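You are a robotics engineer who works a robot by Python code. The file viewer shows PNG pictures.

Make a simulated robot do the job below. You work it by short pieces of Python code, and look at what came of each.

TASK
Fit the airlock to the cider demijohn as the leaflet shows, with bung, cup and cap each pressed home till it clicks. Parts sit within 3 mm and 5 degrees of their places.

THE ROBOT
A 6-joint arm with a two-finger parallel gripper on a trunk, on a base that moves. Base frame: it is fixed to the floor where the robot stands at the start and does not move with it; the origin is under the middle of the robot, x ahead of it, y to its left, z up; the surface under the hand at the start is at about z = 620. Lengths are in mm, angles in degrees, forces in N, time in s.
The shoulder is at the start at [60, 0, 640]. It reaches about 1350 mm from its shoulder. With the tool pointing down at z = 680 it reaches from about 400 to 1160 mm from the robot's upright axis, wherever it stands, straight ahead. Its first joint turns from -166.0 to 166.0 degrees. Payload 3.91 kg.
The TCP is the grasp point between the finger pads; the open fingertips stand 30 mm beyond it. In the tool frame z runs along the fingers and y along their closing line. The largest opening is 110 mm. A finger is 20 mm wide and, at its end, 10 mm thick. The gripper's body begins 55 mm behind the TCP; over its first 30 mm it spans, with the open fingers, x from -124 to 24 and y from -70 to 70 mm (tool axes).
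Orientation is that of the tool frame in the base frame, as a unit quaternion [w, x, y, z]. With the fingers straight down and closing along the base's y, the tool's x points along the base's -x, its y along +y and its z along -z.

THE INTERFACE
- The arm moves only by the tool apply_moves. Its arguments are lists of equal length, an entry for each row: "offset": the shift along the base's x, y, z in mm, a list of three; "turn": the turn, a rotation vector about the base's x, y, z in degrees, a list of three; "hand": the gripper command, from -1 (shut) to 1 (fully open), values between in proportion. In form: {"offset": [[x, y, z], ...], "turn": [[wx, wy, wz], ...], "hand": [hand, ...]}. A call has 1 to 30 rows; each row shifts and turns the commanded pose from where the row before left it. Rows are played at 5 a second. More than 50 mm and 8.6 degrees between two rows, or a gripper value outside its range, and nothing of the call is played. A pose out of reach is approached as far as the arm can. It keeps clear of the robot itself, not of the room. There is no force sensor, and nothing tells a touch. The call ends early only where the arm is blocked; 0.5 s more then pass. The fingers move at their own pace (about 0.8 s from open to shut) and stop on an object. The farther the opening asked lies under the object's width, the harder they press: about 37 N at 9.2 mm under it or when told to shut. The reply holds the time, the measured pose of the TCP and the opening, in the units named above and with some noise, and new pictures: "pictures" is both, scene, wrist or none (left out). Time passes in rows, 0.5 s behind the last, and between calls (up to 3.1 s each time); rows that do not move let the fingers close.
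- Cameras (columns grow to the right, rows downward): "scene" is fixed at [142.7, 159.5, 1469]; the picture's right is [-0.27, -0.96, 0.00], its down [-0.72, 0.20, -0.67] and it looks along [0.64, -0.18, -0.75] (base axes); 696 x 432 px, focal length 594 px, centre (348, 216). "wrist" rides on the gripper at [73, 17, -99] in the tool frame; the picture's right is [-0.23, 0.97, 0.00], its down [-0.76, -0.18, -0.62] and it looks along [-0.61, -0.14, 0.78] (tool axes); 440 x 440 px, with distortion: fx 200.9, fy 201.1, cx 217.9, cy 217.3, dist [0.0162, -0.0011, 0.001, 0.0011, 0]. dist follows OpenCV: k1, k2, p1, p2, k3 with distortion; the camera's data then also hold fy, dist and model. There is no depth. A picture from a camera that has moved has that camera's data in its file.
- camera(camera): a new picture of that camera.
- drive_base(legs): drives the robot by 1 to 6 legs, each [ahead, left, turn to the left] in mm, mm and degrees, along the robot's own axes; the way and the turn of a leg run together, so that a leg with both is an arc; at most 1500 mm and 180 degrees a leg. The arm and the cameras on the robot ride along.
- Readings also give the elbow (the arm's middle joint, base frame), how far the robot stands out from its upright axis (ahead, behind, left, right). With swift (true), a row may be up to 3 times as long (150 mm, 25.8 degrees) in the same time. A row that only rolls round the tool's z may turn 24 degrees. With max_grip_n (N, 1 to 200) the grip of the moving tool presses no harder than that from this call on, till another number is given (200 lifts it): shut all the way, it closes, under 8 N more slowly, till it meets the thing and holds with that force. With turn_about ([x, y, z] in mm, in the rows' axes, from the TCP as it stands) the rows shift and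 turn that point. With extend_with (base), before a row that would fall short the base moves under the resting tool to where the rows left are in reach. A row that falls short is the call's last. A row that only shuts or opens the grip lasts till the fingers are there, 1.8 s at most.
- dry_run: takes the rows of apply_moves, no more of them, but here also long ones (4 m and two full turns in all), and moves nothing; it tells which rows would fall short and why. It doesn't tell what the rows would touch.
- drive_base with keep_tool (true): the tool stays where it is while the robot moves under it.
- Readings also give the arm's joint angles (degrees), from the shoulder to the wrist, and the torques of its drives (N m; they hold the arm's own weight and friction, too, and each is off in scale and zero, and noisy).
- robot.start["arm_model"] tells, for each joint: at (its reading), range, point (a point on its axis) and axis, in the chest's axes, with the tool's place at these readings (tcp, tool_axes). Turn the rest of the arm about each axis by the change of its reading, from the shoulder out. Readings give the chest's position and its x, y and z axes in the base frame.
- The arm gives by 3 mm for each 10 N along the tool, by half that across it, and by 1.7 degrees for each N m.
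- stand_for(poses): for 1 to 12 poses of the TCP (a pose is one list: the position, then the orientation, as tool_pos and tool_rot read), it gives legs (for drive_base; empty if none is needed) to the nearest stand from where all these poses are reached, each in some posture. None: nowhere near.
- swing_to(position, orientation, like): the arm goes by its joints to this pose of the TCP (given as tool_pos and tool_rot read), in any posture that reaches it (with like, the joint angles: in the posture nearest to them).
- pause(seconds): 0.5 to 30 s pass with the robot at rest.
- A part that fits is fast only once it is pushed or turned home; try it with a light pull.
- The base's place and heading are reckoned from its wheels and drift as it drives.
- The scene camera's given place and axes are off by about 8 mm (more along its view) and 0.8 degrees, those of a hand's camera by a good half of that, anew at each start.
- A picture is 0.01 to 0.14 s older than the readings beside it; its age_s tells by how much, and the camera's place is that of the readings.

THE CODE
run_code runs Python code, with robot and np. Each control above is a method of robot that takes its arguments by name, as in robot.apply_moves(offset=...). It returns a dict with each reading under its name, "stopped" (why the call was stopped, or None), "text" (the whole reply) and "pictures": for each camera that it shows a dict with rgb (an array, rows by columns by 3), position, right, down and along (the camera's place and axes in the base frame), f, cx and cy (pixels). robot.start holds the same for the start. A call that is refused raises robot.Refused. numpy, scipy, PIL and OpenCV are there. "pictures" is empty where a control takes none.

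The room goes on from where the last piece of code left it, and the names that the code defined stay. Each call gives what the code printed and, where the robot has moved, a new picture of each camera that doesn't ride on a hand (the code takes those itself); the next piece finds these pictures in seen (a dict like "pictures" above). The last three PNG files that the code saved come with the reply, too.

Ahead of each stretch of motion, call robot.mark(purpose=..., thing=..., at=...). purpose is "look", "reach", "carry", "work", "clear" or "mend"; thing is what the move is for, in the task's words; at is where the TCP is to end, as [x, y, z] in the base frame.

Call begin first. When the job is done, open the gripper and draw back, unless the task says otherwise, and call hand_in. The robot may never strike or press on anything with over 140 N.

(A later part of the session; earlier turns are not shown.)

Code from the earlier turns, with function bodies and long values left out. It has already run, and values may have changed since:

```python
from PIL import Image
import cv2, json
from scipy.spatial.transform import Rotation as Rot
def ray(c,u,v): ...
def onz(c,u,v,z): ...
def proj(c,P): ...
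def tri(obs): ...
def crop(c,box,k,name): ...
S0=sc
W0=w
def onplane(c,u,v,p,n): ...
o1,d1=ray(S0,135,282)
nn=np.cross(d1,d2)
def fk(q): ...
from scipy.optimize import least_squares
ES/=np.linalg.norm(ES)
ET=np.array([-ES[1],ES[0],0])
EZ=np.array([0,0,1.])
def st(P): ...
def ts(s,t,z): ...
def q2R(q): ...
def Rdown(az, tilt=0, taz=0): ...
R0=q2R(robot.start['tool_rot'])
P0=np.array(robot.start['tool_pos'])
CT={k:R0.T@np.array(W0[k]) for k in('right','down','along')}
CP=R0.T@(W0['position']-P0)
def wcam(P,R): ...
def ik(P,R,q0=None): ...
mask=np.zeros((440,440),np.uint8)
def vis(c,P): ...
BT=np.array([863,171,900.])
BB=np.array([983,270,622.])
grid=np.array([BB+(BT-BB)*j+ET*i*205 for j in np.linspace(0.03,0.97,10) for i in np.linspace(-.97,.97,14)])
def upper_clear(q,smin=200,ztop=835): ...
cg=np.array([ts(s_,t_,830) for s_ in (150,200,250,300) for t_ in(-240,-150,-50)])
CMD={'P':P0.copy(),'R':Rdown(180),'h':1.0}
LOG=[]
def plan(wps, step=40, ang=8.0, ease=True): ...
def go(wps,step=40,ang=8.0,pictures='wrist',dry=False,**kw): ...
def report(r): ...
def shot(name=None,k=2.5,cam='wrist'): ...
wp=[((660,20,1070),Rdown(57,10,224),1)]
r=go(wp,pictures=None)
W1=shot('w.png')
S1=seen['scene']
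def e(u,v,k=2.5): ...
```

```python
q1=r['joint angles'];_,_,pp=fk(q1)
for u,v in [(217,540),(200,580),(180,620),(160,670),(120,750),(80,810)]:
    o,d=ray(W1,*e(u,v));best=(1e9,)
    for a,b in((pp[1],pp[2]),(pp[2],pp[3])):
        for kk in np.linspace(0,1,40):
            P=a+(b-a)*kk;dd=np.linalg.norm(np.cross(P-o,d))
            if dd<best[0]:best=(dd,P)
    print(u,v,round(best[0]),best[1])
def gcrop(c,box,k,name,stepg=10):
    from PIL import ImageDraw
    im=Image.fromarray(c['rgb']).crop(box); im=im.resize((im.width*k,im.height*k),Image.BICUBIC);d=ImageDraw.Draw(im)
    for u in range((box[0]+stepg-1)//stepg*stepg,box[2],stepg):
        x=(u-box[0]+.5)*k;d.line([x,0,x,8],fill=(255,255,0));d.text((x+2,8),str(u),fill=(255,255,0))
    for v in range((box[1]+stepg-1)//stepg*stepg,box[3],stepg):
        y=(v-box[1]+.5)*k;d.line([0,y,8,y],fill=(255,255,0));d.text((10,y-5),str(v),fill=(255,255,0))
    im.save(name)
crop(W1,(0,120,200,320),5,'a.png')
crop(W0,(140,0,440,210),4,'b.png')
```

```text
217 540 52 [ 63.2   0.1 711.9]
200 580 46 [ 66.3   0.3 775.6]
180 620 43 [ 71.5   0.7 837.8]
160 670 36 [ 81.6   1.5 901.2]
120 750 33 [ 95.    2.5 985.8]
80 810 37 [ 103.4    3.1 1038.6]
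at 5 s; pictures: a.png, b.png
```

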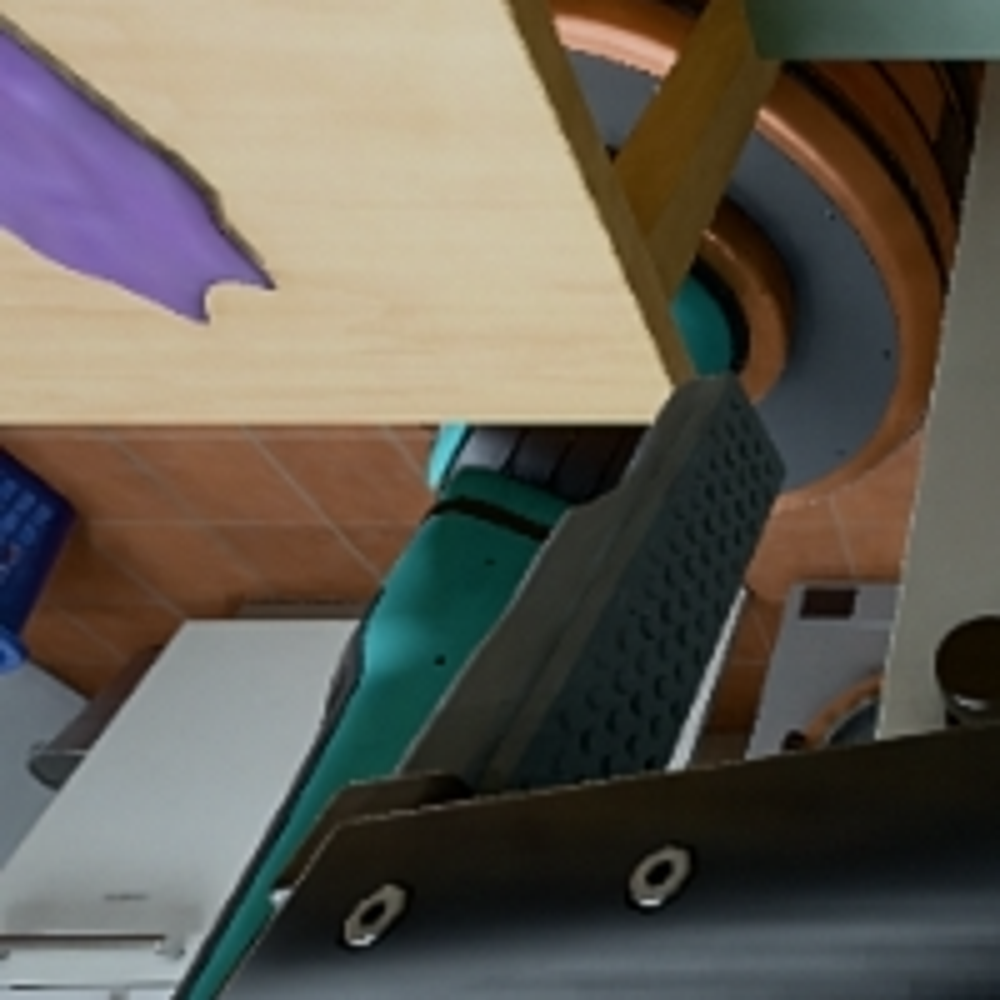

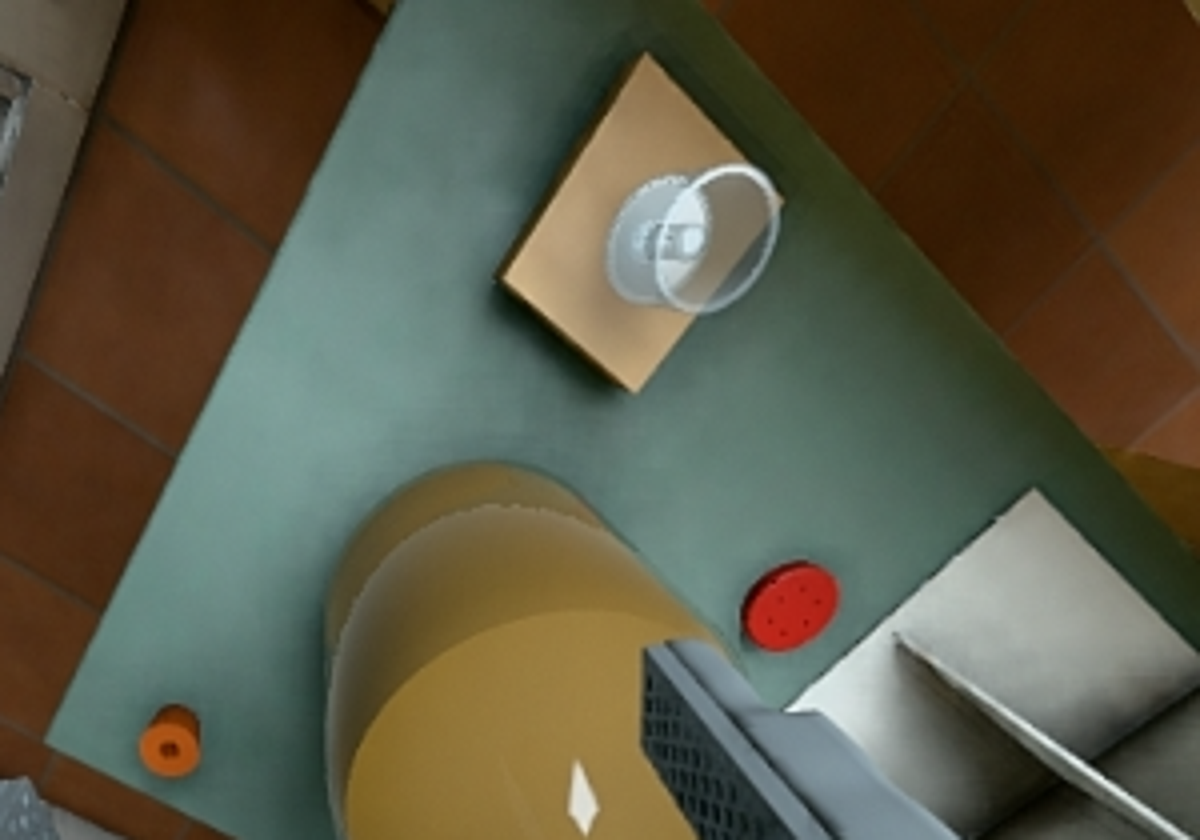

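```python
def upper_clear(q,smin=228,ztop=815):
    _,_,p=fk(q);best=1e9
    for a,b in((p[1],p[3]),(p[3],p[4]),(p[4],p[5])):
        for k in np.linspace(0,1,40):
            s_,t_,z_=st(a+(b-a)*k);d=np.linalg.norm([max(smin-s_,0),max(-247-t_,0),max(z_-ztop,0)]);best=min(best,d)
    return best
NB=np.array([0.628,0.603,0.492]);UB=(BT-BB)/np.linalg.norm(BT-BB);HB=np.linalg.norm(BT-BB)
def boxpts(x,y,z,n=5):
    return np.array([[a,b,c] for a in np.linspace(*x,n) for b in np.linspace(*y,n) for c in np.linspace(*z,3)])
def handpts(gap=110):
    g=gap/2
    cyl=np.array([[50*np.cos(a),50*np.sin(a),z] for a in np.linspace(0,6.28,12) for z in(-110,-150,-200)])
    return np.vstack([boxpts((-10,10),(g,g+10),(-10,30),2),boxpts((-10,10),(-g-10,-g),(-10,30),2),boxpts((-12,12),(g,g+15),(-55,-10),2),boxpts((-12,12),(-g-15,-g),(-55,-10),2),
      boxpts((-30,30),(-70,70),(-120,-55)),boxpts((-124,-60),(-35,35),(-160,-55)),boxpts((50,98),(-5,40),(-135,-85),3),cyl])
def board_clear(pts):
    d=pts-BB;u=d@UB;t=d@ET;n=d@NB
    return np.sqrt(np.maximum(u-HB,0)**2+np.maximum(abs(t)-210,0)**2+n**2).min()
res=[]
for s_ in (760,780,800,820):
  for t_ in (-480,-420,-360,-300):
    for z_ in (920,945):
      for az,tl in ((57,0),(57,-8),(75,0),(90,0),(40,0)):
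        P=ts(s_,t_,z_);R=Rdown(az,tl,224);q,er=ik(P,R,[-10,30,0,70,0,80,130])
        uc=upper_clear(q)
        if uc<84 or er>1: continue
        bc=board_clear(P+handpts()@R.T)
        if bc<35: continue
        c=wcam(P,R);v,uv=vis(c,grid)
        du=np.linalg.norm(proj(c,grid+UB)-uv,axis=1)
        res.append((round(float((du*v).mean()),3),round(v.mean(),2),s_,t_,z_,az,tl,round(uc),round(bc)))
for x in sorted(res,reverse=True)[:15]:print(x)
```

```text
(0.519, np.float64(0.94), 800, -480, 945, 57, -8, 86, 41)
(0.494, np.float64(0.81), 800, -360, 945, 57, 0, 92, 39)
(0.493, np.float64(0.91), 800, -420, 945, 57, -8, 95, 41)
(0.474, np.float64(0.89), 820, -420, 945, 57, -8, 87, 59)
(0.471, np.float64(0.82), 820, -420, 920, 57, -8, 87, 47)
(0.457, np.float64(0.71), 800, -360, 945, 40, 0, 92, 48)
(0.455, np.float64(0.65), 800, -360, 920, 40, 0, 91, 36)
(0.436, np.float64(0.82), 800, -360, 945, 57, -8, 103, 41)
(0.434, np.float64(0.82), 820, -360, 945, 57, -8, 95, 59)
(0.428, np.float64(0.76), 760, -300, 945, 75, 0, 114, 35)
(0.421, np.float64(0.75), 820, -360, 920, 57, -8, 94, 47)
(0.417, np.float64(0.7), 820, -300, 945, 57, 0, 90, 64)
(0.416, np.float64(0.69), 800, -300, 945, 57, 0, 98, 49)
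(0.415, np.float64(0.78), 820, -300, 945, 75, 0, 90, 49)
(0.415, np.float64(0.63), 800, -300, 920, 57, 0, 97, 40)
at 5 s; pictures: none, as the robot has not moved
```

```python
RL=Rdown(57,-8,224)
wp=[(ts(720,-425,1000),RL,1),(ts(780,-420,975),RL,1,30),(ts(803,-420,948),RL,1,20)]
poses=go(wp,dry=True);q=q1
for P,R,h in poses:
    q,er=ik(P,R,q);print(st(P),round(upper_clear(q)),round(board_clear(P+handpts()@R.T)))
ok=True
robot.mark(purpose='look',thing='leaflet',at=ts(803,-420,948).tolist())
r=go(wp,pictures=None)
W2=shot('w.png')
```

```text
12 rows every row is in reach
[ 522.9 -440.1 1060. ] 161 233
[ 555.7 -437.6 1050. ] 156 200
[ 588.6 -435.  1040. ] 150 167
[ 621.4 -432.5 1030. ] 144 137
[ 654.3 -430.  1020. ] 138 109
[ 687.1 -427.5 1010. ] 131 87
[ 720. -425. 1000.] 124 72
[ 740.  -423.3  991.7] 117 64
[ 760.  -421.7  983.3] 110 55
[ 780. -420.  975.] 103 50
[ 791.5 -420.   961.5] 99 44
[ 803. -420.  948.] 94 45
stopped None t 8.1 pos [868.1 252.2 950.8] err [-2.1 -0.8  2.8] rot err [-0.3  0.1  0.1] gap 109.8
 q [-16.6, 22.3, 0.0, 74.0, 3.7, 76.6, 138.8] tq [-0.26, -48.08, -0.58, -20.67, -0.15, 0.07, -0.21]
at 8 s; pictures: scene, w.png
```

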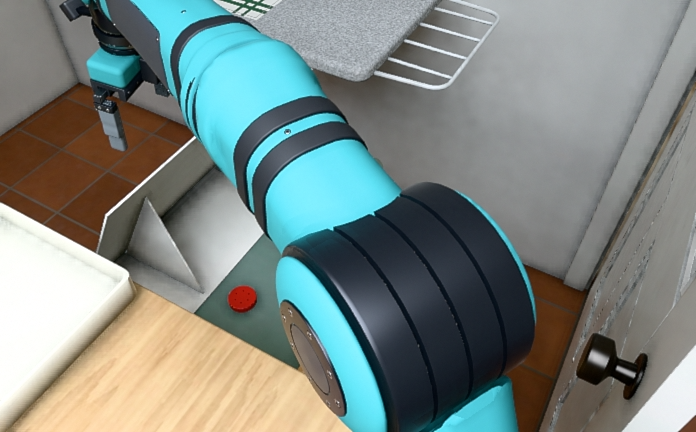

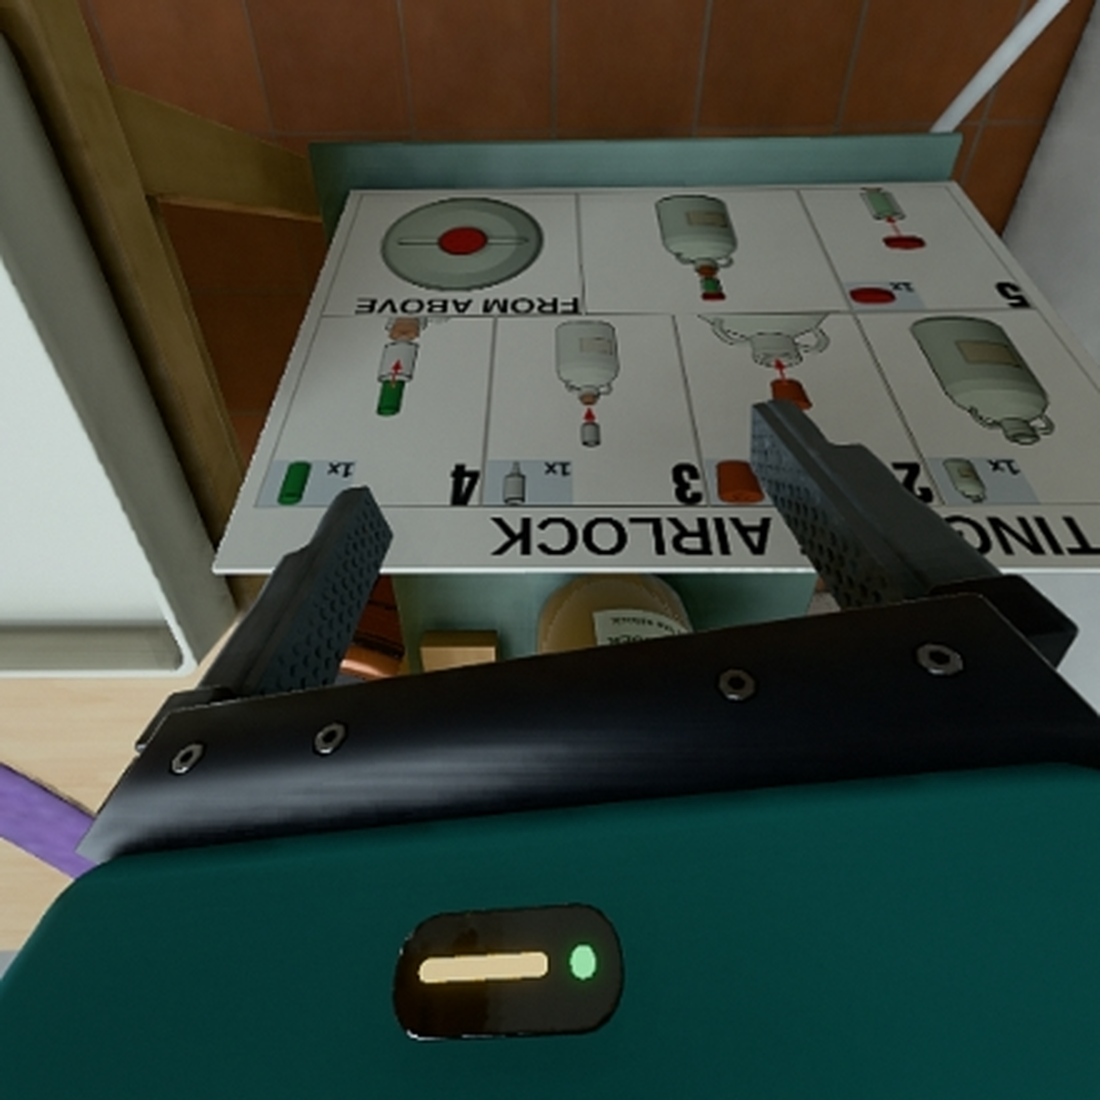

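```python
def avgshot(n=6,cam='wrist'):
    cs=[robot.camera(camera=cam)['pictures'][cam] for i in range(n)]
    c=dict(cs[0]);c['rgb']=np.mean([x['rgb'].astype(float) for x in cs],0).round().astype(np.uint8)
    for k_ in('position','right','down','along'): c[k_]=np.mean([x[k_] for x in cs],0)
    return c
W2=avgshot(8)
U,V=np.meshgrid(np.linspace(-215,215,1500),np.linspace(330,-10,1186))
PP=BB+NB*3+U[...,None]*ET+V[...,None]*UB
uv=proj(W2,PP.reshape(-1,3)).reshape(*U.shape,2).astype(np.float32)
im=cv2.remap(W2['rgb'],uv[...,0],uv[...,1],cv2.INTER_CUBIC)
Image.fromarray(np.clip(im*1.7,0,255).astype(np.uint8)).save('leaf.png')
```

```text
at 8 s; pictures: leaf.png
```

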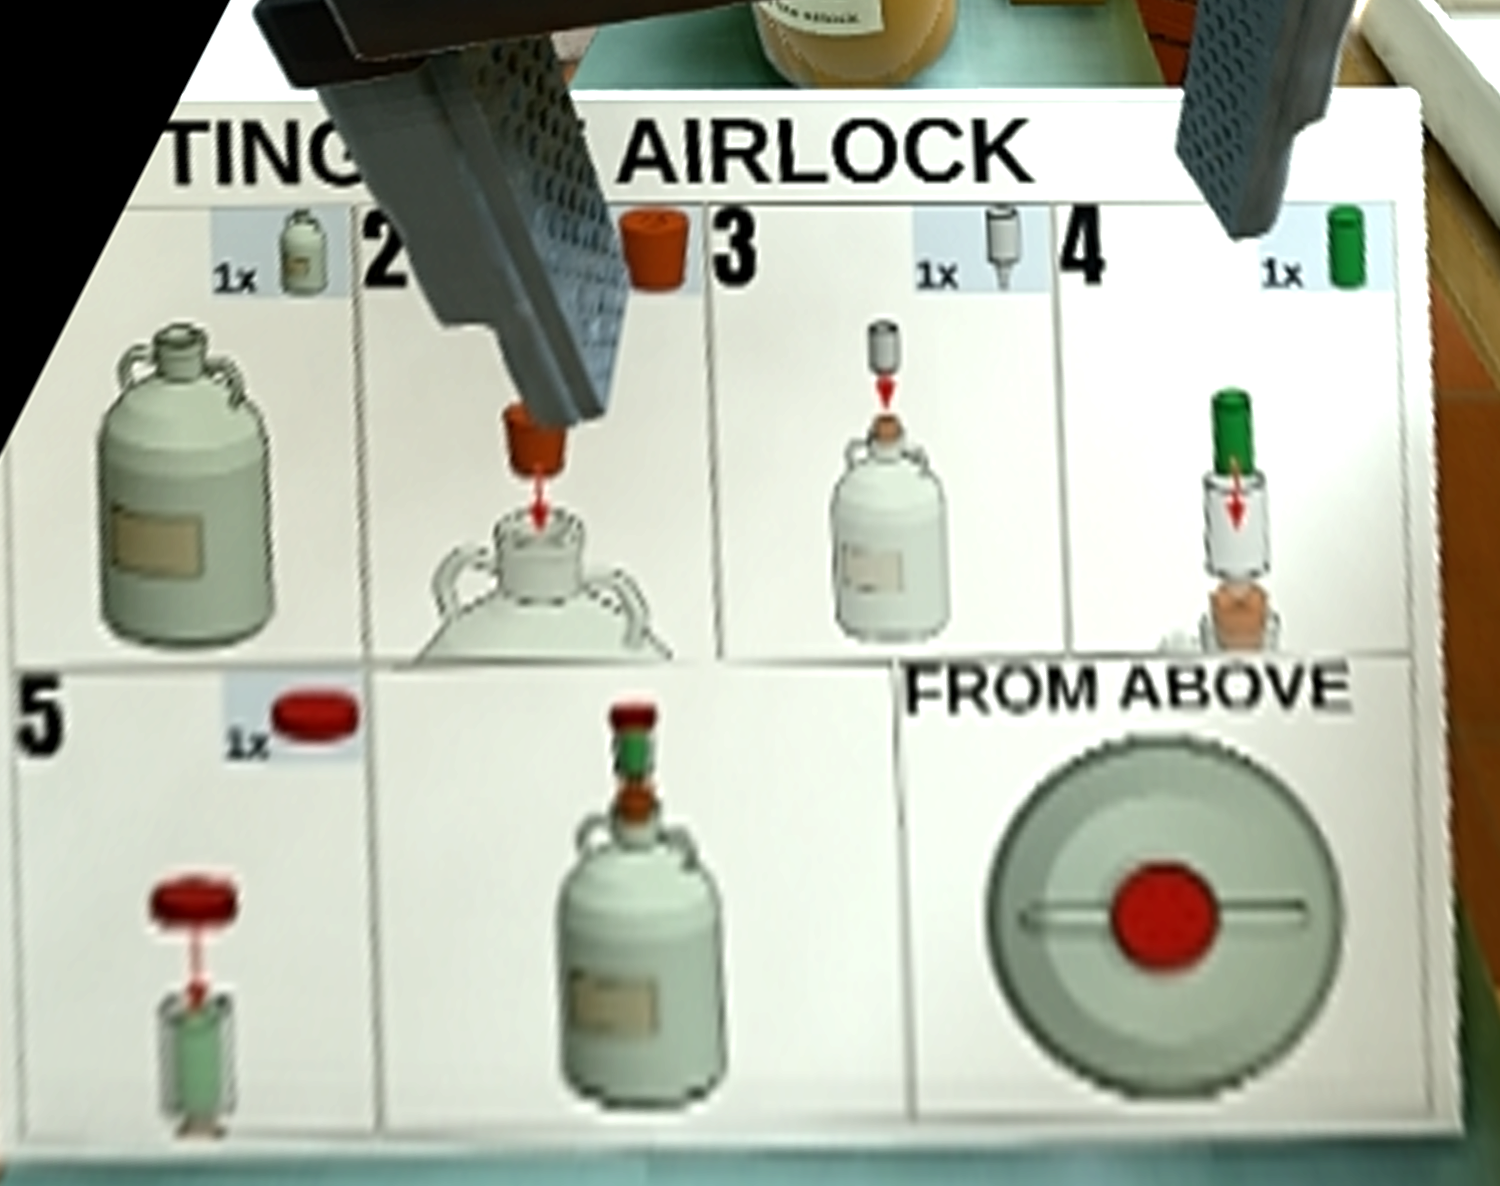

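```python
S2=seen['scene']
np.set_printoptions(precision=2,suppress=True)
for i in range(3):
    rr=robot.camera(camera='wrist');c=rr['pictures']['wrist'];print(list(rr.keys()),c['position'],c['along']*100)
Rm=q2R(r['tool_rot']);print('cam in tool',Rm.T@(c['position']-np.array(r['tool_pos'])),[Rm.T@c[k_]*100 for k_ in('right','down','along')])
print('fk',fk(r['joint angles'])[0],r['tool_pos'],r['elbow'],r['chest position'],r['robot x, y, heading'])
np.set_printoptions(precision=1,suppress=True)
P,res=tri([(S2,595,358),(W1,*e(494,633))]);print('knob',st(P),res)
for sd in (80,95): print('door edge',sd,[st(onplane(W1,*e(u,v),ES*sd,ES)) for u,v in[(492,335),(440,670)]],[st(onplane(S2,u,v,ES*sd,ES)) for u,v in[(696,315),(612,432)]])
print('door foot',[st(onz(S2,u,v,0)) for u,v in[(583,320),(540,432),(592,292)]],[st(onz(W1,*e(u,v),0)) for u,v in[(810,298),(905,296)]])
TC=dict(W0);TC['position']=np.array([73,17,-99.]);TC.update(CT)
for u,v in [(75,850),(100,862),(168,712),(985,595),(1100,765),(1100,725),(500,815)]:
    print('rail',(u,v),[onplane(TC,*e(u,v),[x,0,0],[1,0,0]) for x in(15,24)])
for u,v in [(345,488),(372,488),(392,530),(752,403),(752,460),(775,400),(800,400)]:
    print('tip',(u,v),onplane(TC,*e(u,v),[0,0,30],[0,0,1]))
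crop(S0,(340,0,520,220),6,'a.png');crop(S2,(40,0,200,170),6,'b.png')
```

```text
['stopped', 'text', 'taken', 'pictures'] [ 912.4  297.  1057.7] [-36.75 -35.38 -86.  ]
['stopped', 'text', 'taken', 'pictures'] [ 912.4  297.  1057.7] [-36.75 -35.38 -86.  ]
['stopped', 'text', 'taken', 'pictures'] [ 912.4  297.  1057.7] [-36.75 -35.38 -86.  ]
cam in tool [ 75.03  16.21 -97.49] [array([-22.94,  97.34,   0.11]), array([-76.31, -17.91, -62.09]), array([-60.41, -14.33,  78.38])]
fk [863.03 252.76 952.78] [868.1, 252.2, 950.8] [316.3, 77.3, 1168.8] [62.5, 0.8, 638.2] [0.6, 1.3, -0.2]
knob [ 139.9 -388.4  888.3] [0.4, 0.4]
door edge 80 [array([  80. , -327.2,  138. ]), array([  80. , -326.4,  898.5])] [array([  80. , -418.5,  980.3]), array([  80. , -388.8,  759.4])]
door edge 95 [array([  95. , -330.6,  168.5]), array([  95. , -329.8,  906.2])] [array([  95. , -369.6, 1035.2]), array([  95. , -343.2,  839.2])]
door foot [array([   89.6, -1109.6,     0. ]), array([  93. , -731.5,    0. ]), array([   93.1, -1219.3,     0. ])] [array([   96.2, -1026. ,     0. ]), array([   99.3, -1232.3,     0. ])]
rail (75, 850) [array([ 15. , -61. , -71.2]), array([ 24. , -48.9, -75.5])]
rail (100, 862) [array([ 15. , -55.6, -73.1]), array([ 24. , -44.3, -77.1])]
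rail (168, 712) [array([ 15. , -60.9, -50.6]), array([ 24. , -48.8, -58.1])]
rail (985, 595) [array([ 15. ,  61.8, -51.7]), array([ 24. ,  54.9, -59. ])]
rail (1100, 765) [array([ 15. ,  57.9, -73.8]), array([ 24. ,  51.5, -77.7])]
rail (1100, 725) [array([ 15. ,  60.8, -70. ]), array([ 24. ,  54. , -74.5])]
rail (500, 815) [array([ 15.,  -2., -73.]), array([ 24.,   1., -77.])]
tip (345, 488) [  7.4 -60.3  30. ]
tip (372, 488) [  5.5 -52.4  30. ]
tip (392, 530) [-10.6 -53.1  30. ]
tip (752, 403) [ 7.  58.4 30. ]
tip (752, 460) [-10.8  58.8  30. ]
tip (775, 400) [ 6.4 64.3 30. ]
tip (800, 400) [ 4.9 70.7 30. ]
at 8 s; pictures: a.png, b.png
```

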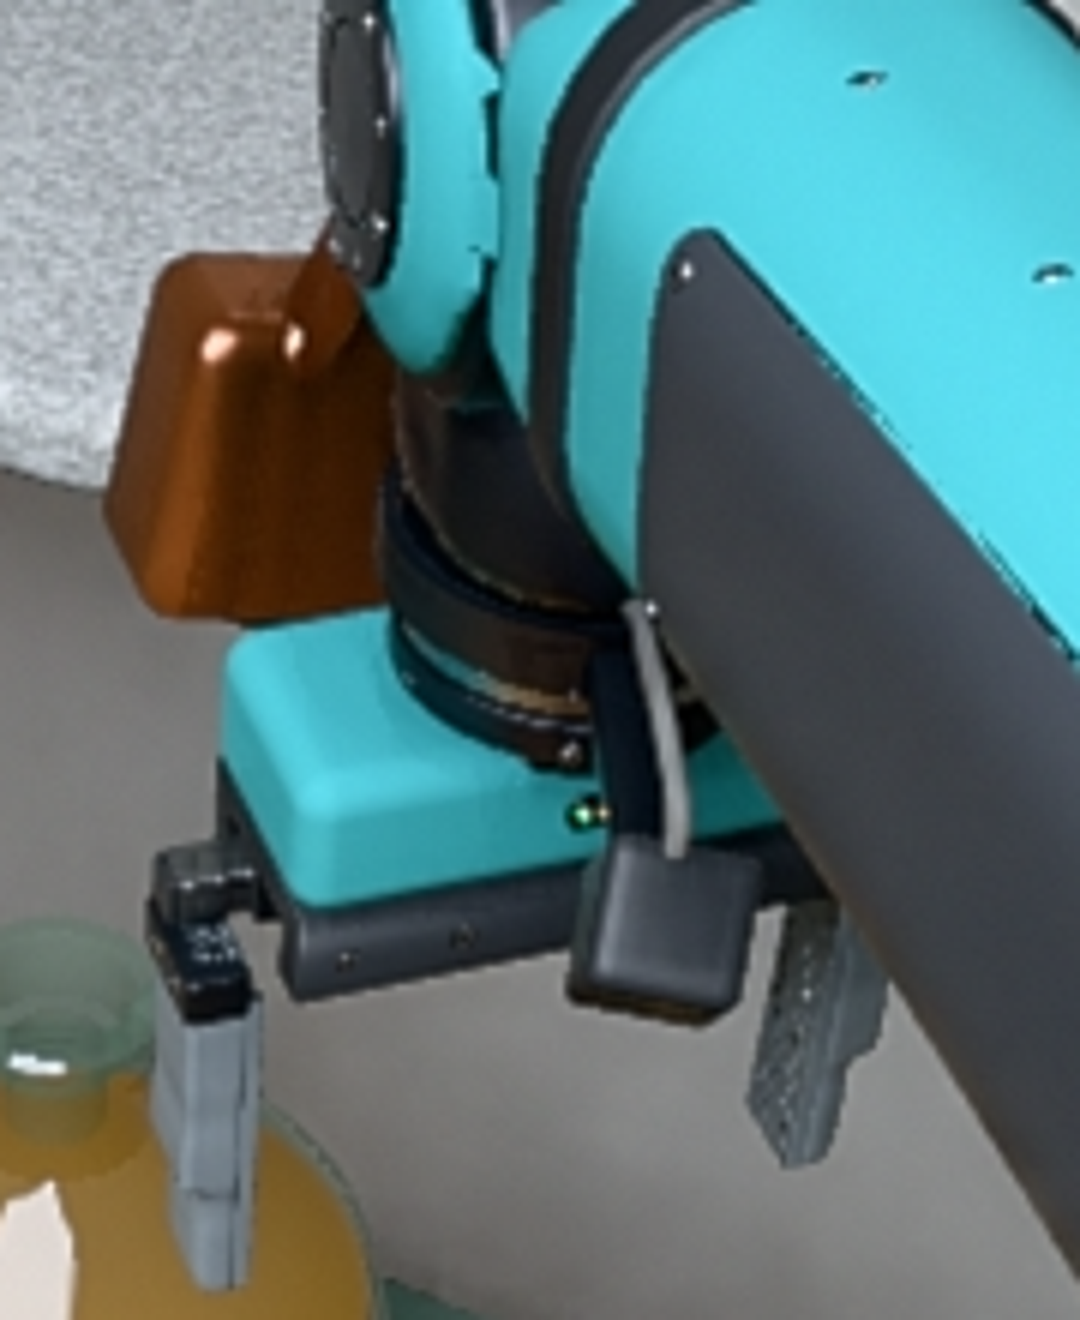

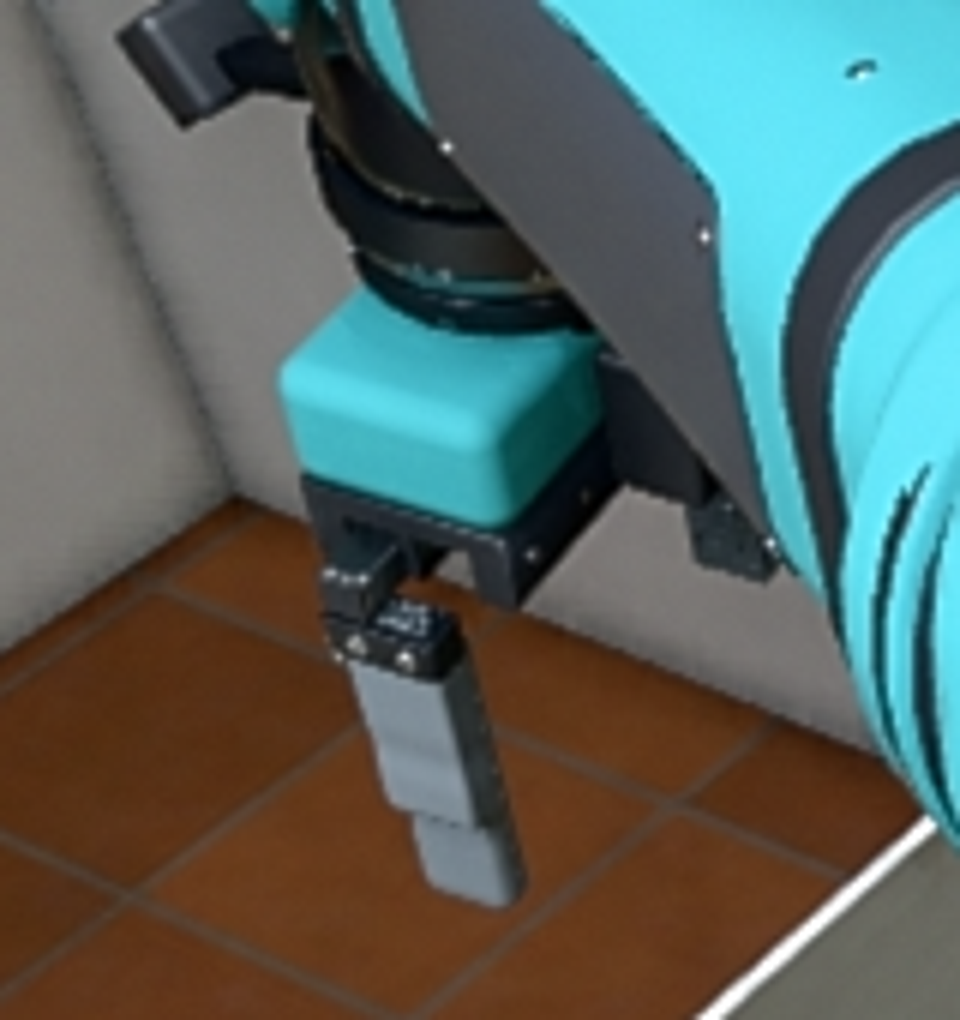

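```python
E=np.array(r['elbow']);ax=Rot.from_rotvec([0,0,16.6],degrees=True).apply([0,1,0])
print([(d,proj(S2,E+ax*d)[0].round()) for d in(-75,-60,0,60,75)])
qc=r['joint angles']
def check(wp,gap=110):
    poses=plan(wp)[3];q=LOG[-1]['joint angles']
    for P,R,h in poses:
        q,er=ik(P,R,q);print(st(P),'q1 %.0f q7 %.0f'%(q[0],q[6]),'arm',round(upper_clear(q)),'board',round(board_clear(P+handpts(55*(h+1))@R.T)))
wp=[(ts(780,-425,980),Rdown(57,-5,224),1),(ts(735,-450,1000),Rdown(55),1),(ts(650,-505,1000),Rdown(50),1)]
check(wp)
robot.mark(purpose='reach',thing='bung',at=ts(398,-640,660).tolist())
r=go(wp,pictures=None)
W3=avgshot(4);Image.fromarray(W3['rgb']).resize((1100,1100),Image.LANCZOS).save('w.png')
```

```text
[(-75, array([497., 260.])), (-60, array([479., 271.])), (0, array([401., 315.])), (60, array([313., 365.])), (75, array([290., 378.]))]
[ 780. -425.  980.] q1 -16 q7 139 arm 98 board 55
[ 757.5 -437.5  990. ] q1 -15 q7 138 arm 102 board 63
[ 735. -450. 1000.] q1 -13 q7 138 arm 105 board 70
[ 706.7 -468.3 1000. ] q1 -11 q7 138 arm 112 board 70
[ 678.3 -486.7 1000. ] q1 -9 q7 137 arm 119 board 80
[ 650. -505. 1000.] q1 -6 q7 136 arm 125 board 98
stopped None t 10.4 pos [ 818.2   87.1 1001.5] err [-0.4  1.3  1.5] rot err [ 0.1  0.  -0. ] gap 109.8
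 q [-6.5, 16.2, 0.0, 77.2, 0.1, 86.5, 136.5] tq [-0.83, -42.67, -0.49, -19.9, -0.33, 0.19, -0.15]
at 10 s; pictures: scene, w.png
```

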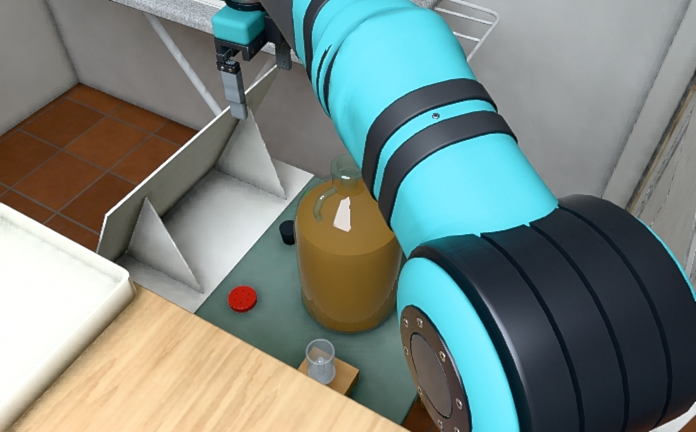

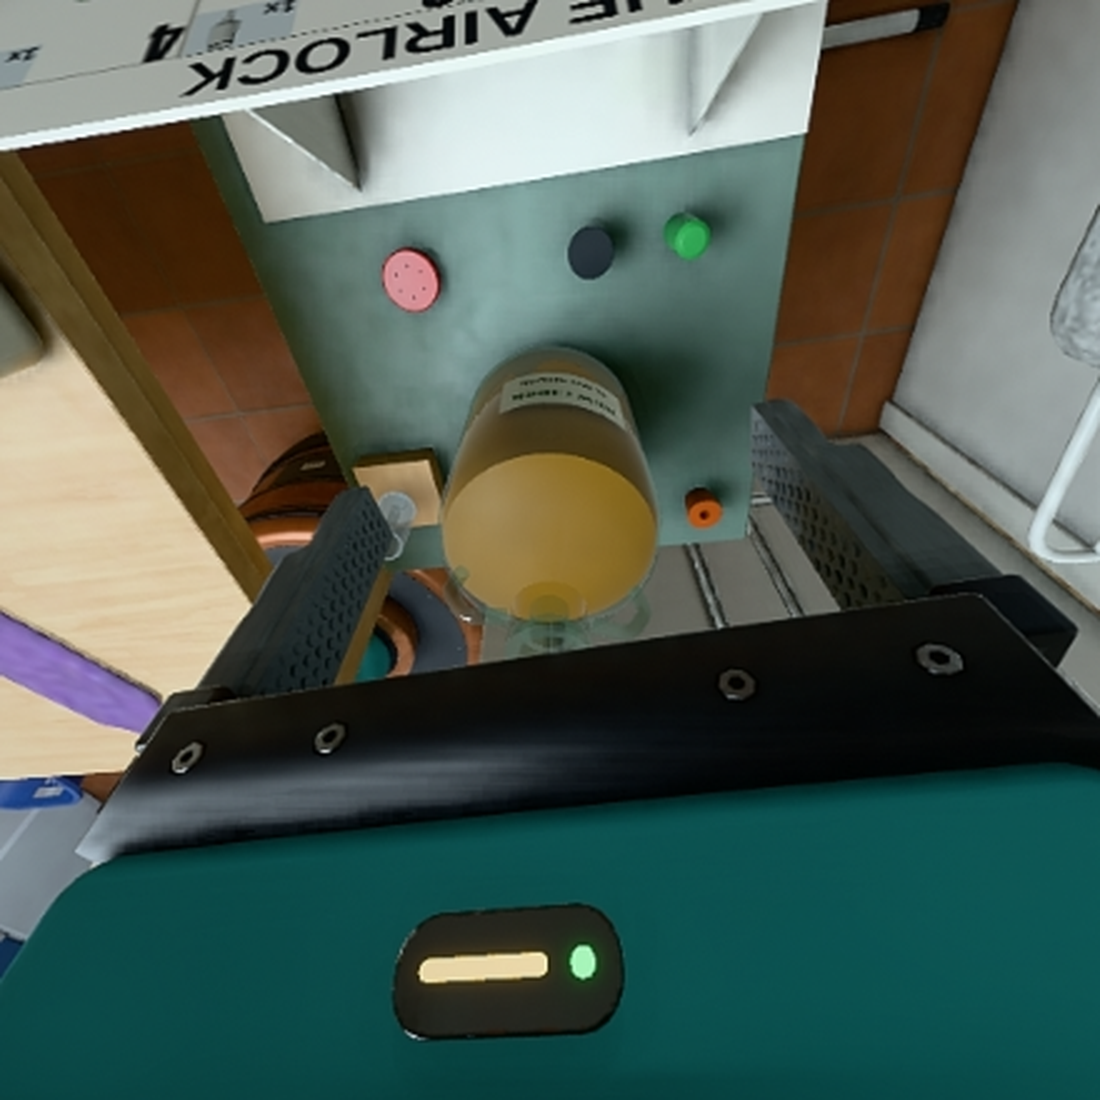

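```python
S3=seen['scene']
wp=[(ts(490,-570,985),Rdown(46),0.6)]
check(wp)
r=go(wp,pictures=None)
W4=avgshot(4);Image.fromarray(W4['rgb']).resize((1100,1100),Image.LANCZOS).save('w.png')
gcrop(W3,(90,40,330,270),5,'a.png')
```

```text
[ 618. -518.  997.] q1 -4 q7 135 arm 132 board 122
[ 586. -531.  994.] q1 -2 q7 133 arm 139 board 149
[ 554. -544.  991.] q1 1 q7 132 arm 145 board 178
[ 522. -557.  988.] q1 3 q7 130 arm 150 board 205
[ 490. -570.  985.] q1 6 q7 128 arm 155 board 222
stopped None t 11.9 pos [746.8 -70.8 986.5] err [-1.4  1.1  1.5] rot err [0.  0.3 0. ] gap 88.0
 q [5.9, 9.0, 0.0, 88.3, 0.0, 82.8, 128.1] tq [-1.29, -35.79, -0.91, -20.09, -0.22, 0.19, -0.17]
at 12 s; pictures: scene, w.png, a.png
```

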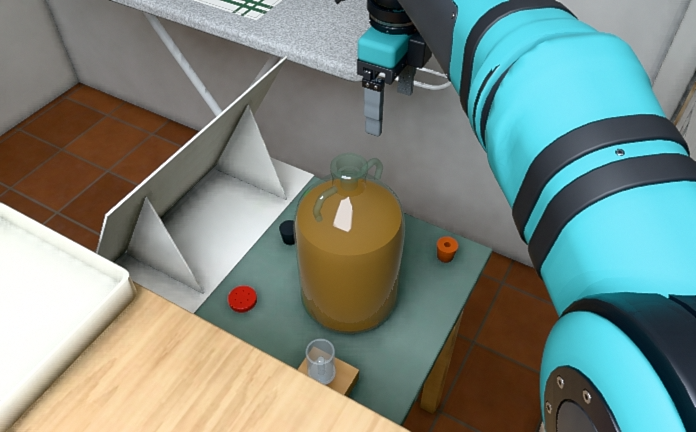

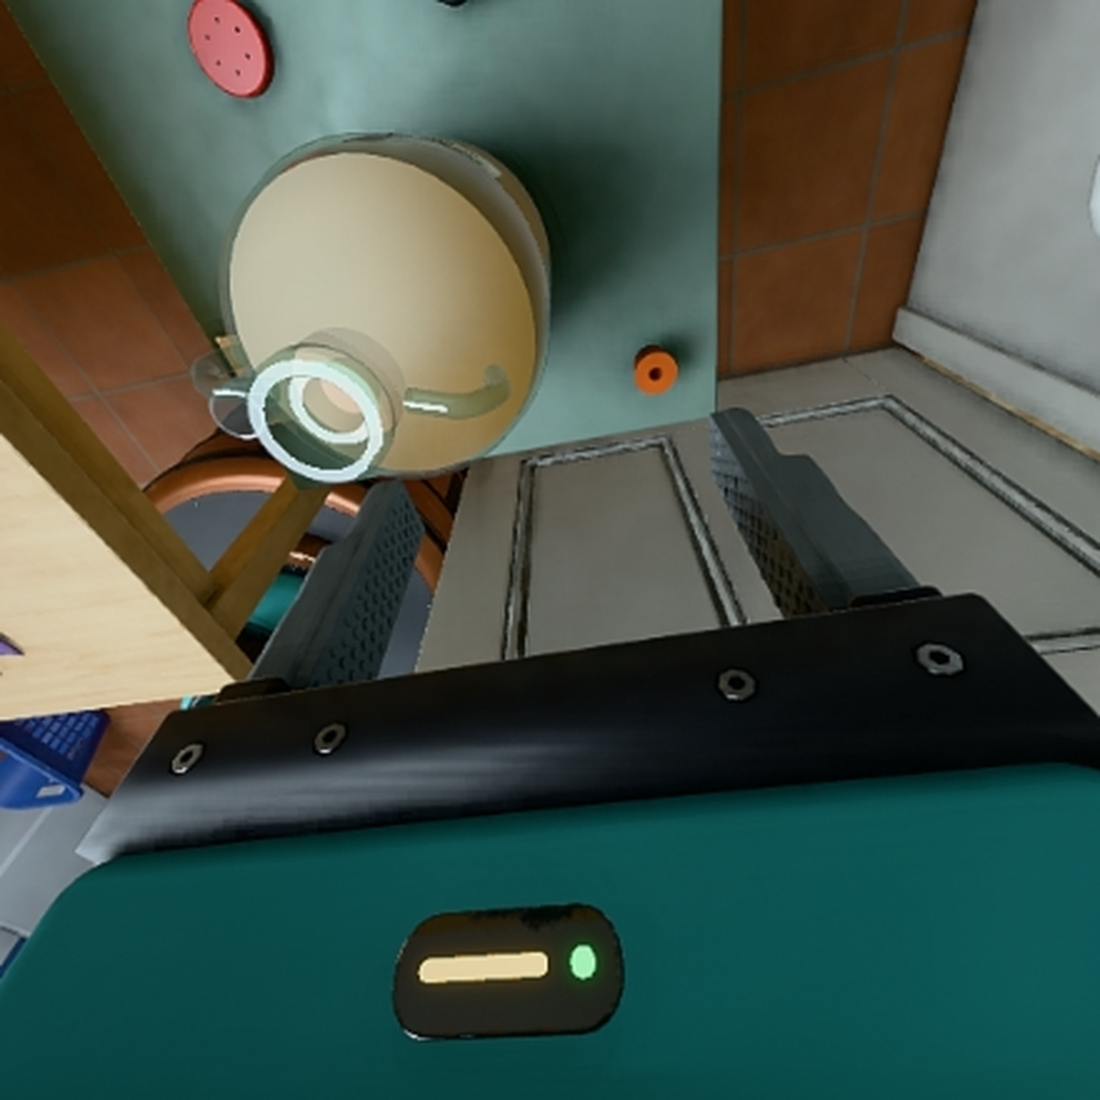

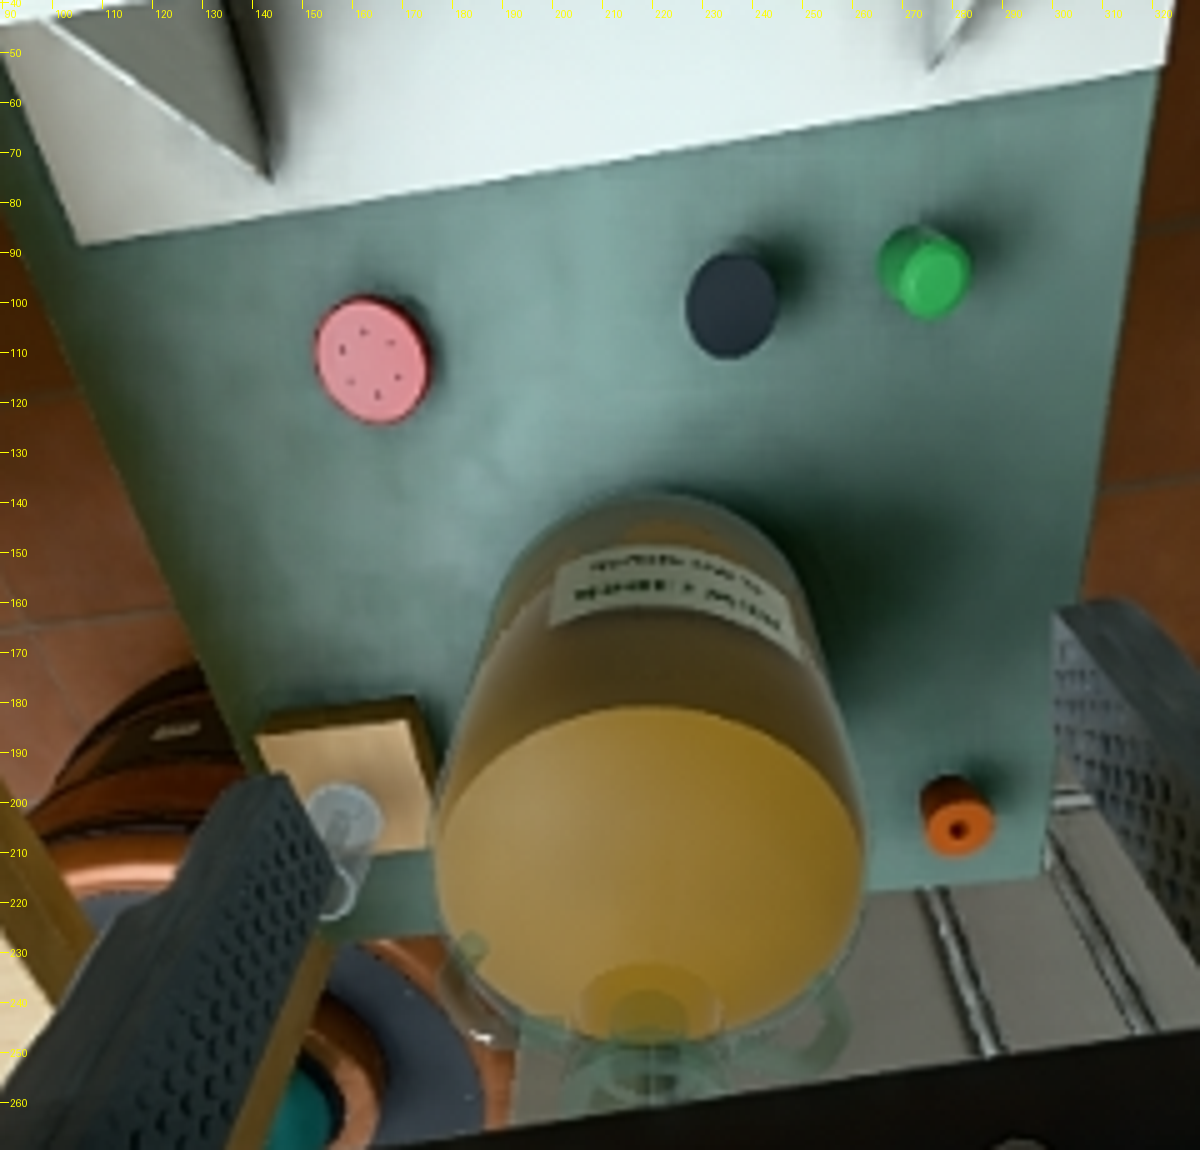

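```python
from PIL import ImageDraw
S4=avgshot(6,'scene')
V={'S':S4,'W0':W0,'W1':W1,'W3':W3,'W4':W4}
def g(x,y,box,k): return (box[0]+(x+.5)/k-.5,box[1]+(y+.5)/k-.5)
b3=(90,40);b0=(140,0);b1=(120,0);bs=(260,130);ba=(60,30)
OBS={
'bung':{'S':g(749,458,bs,4),'W0':g(170,749,b0,4),'W1':g(933,545,b1,5),'W3':g(958,830,b3,5),'W4':e(655,373)},
'cap':{'S':g(729,1069,ba,4),'W0':g(793,604,b0,4),'W3':g(370,363,b3,5),'W4':e(227,47)},
'neck':{'S':g(355,140,bs,4),'W1':e(654,248),'W4':e(314,421)},
'cup':{'S':g(241,885,bs,4),'W0':g(717,238,b0,4),'W1':g(182,460,b1,5)},
'st_a':{'S':g(395,962,bs,4),'W0':g(502,279,b0,4),'W1':g(326,499,b1,5),'W3':g(425,848,b3,5)},
'st_b':{'S':g(213,868,bs,4),'W0':g(636,392,b0,4),'W1':g(302,278,b1,5),'W3':g(406,720,b3,5)},
'st_c':{'W0':g(784,204,b0,4),'W1':g(103,280,b1,5),'W3':g(256,736,b3,5)},
'tab':{'S':g(930,476,bs,4),'W0':g(46,742,b0,4),'W1':g(989,648,b1,5),'W3':g(1040,874,b3,5)},
'pl_a':{'W0':g(1035,489,b0,4),'W3':g(81,245,b3,5)},
'pl_b':{'S':g(1016,580,ba,4),'W3':g(1166,64,b3,5)},
'g1':{'S':g(575,1052,ba,4),'W0':g(896,633,b0,4),'W3':g(271,181,b3,5)},
'g2':{'S':g(905,678,ba,4),'W3':g(931,70,b3,5)},
}
def montage(items,name,h=10,k=11,cols=7):
    n=len(items);sz=(2*h+1)*k;M=Image.new('RGB',(cols*(sz+4),((n+cols-1)//cols)*(sz+4)))
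    for i,(lab,c,(u,v)) in enumerate(items):
        A=np.float32([[1/k,0,u-(sz-1)/2/k],[0,1/k,v-(sz-1)/2/k]])
        p=Image.fromarray(cv2.warpAffine(c['rgb'],A,(sz,sz),flags=cv2.INTER_CUBIC|cv2.WARP_INVERSE_MAP));d=ImageDraw.Draw(p);m=(sz-1)/2
        d.line([m-6,m,m+6,m],fill=(0,0,255));d.line([m,m-6,m,m+6],fill=(0,0,255));d.text((3,3),lab,fill=(255,255,0))
        M.paste(p,((i%cols)*(sz+4),(i//cols)*(sz+4)))
    M.save(name)
montage([(f'{n} {v}',V[v],uv) for n,o in OBS.items() for v,uv in o.items() if n!='neck'],'a.png')
montage([(f'{n} {v}',V[v],uv) for n,o in OBS.items() for v,uv in o.items() if n=='neck'],'b.png',h=35,k=8,cols=3)
```

```text
at 12 s; pictures: a.png, b.png
```

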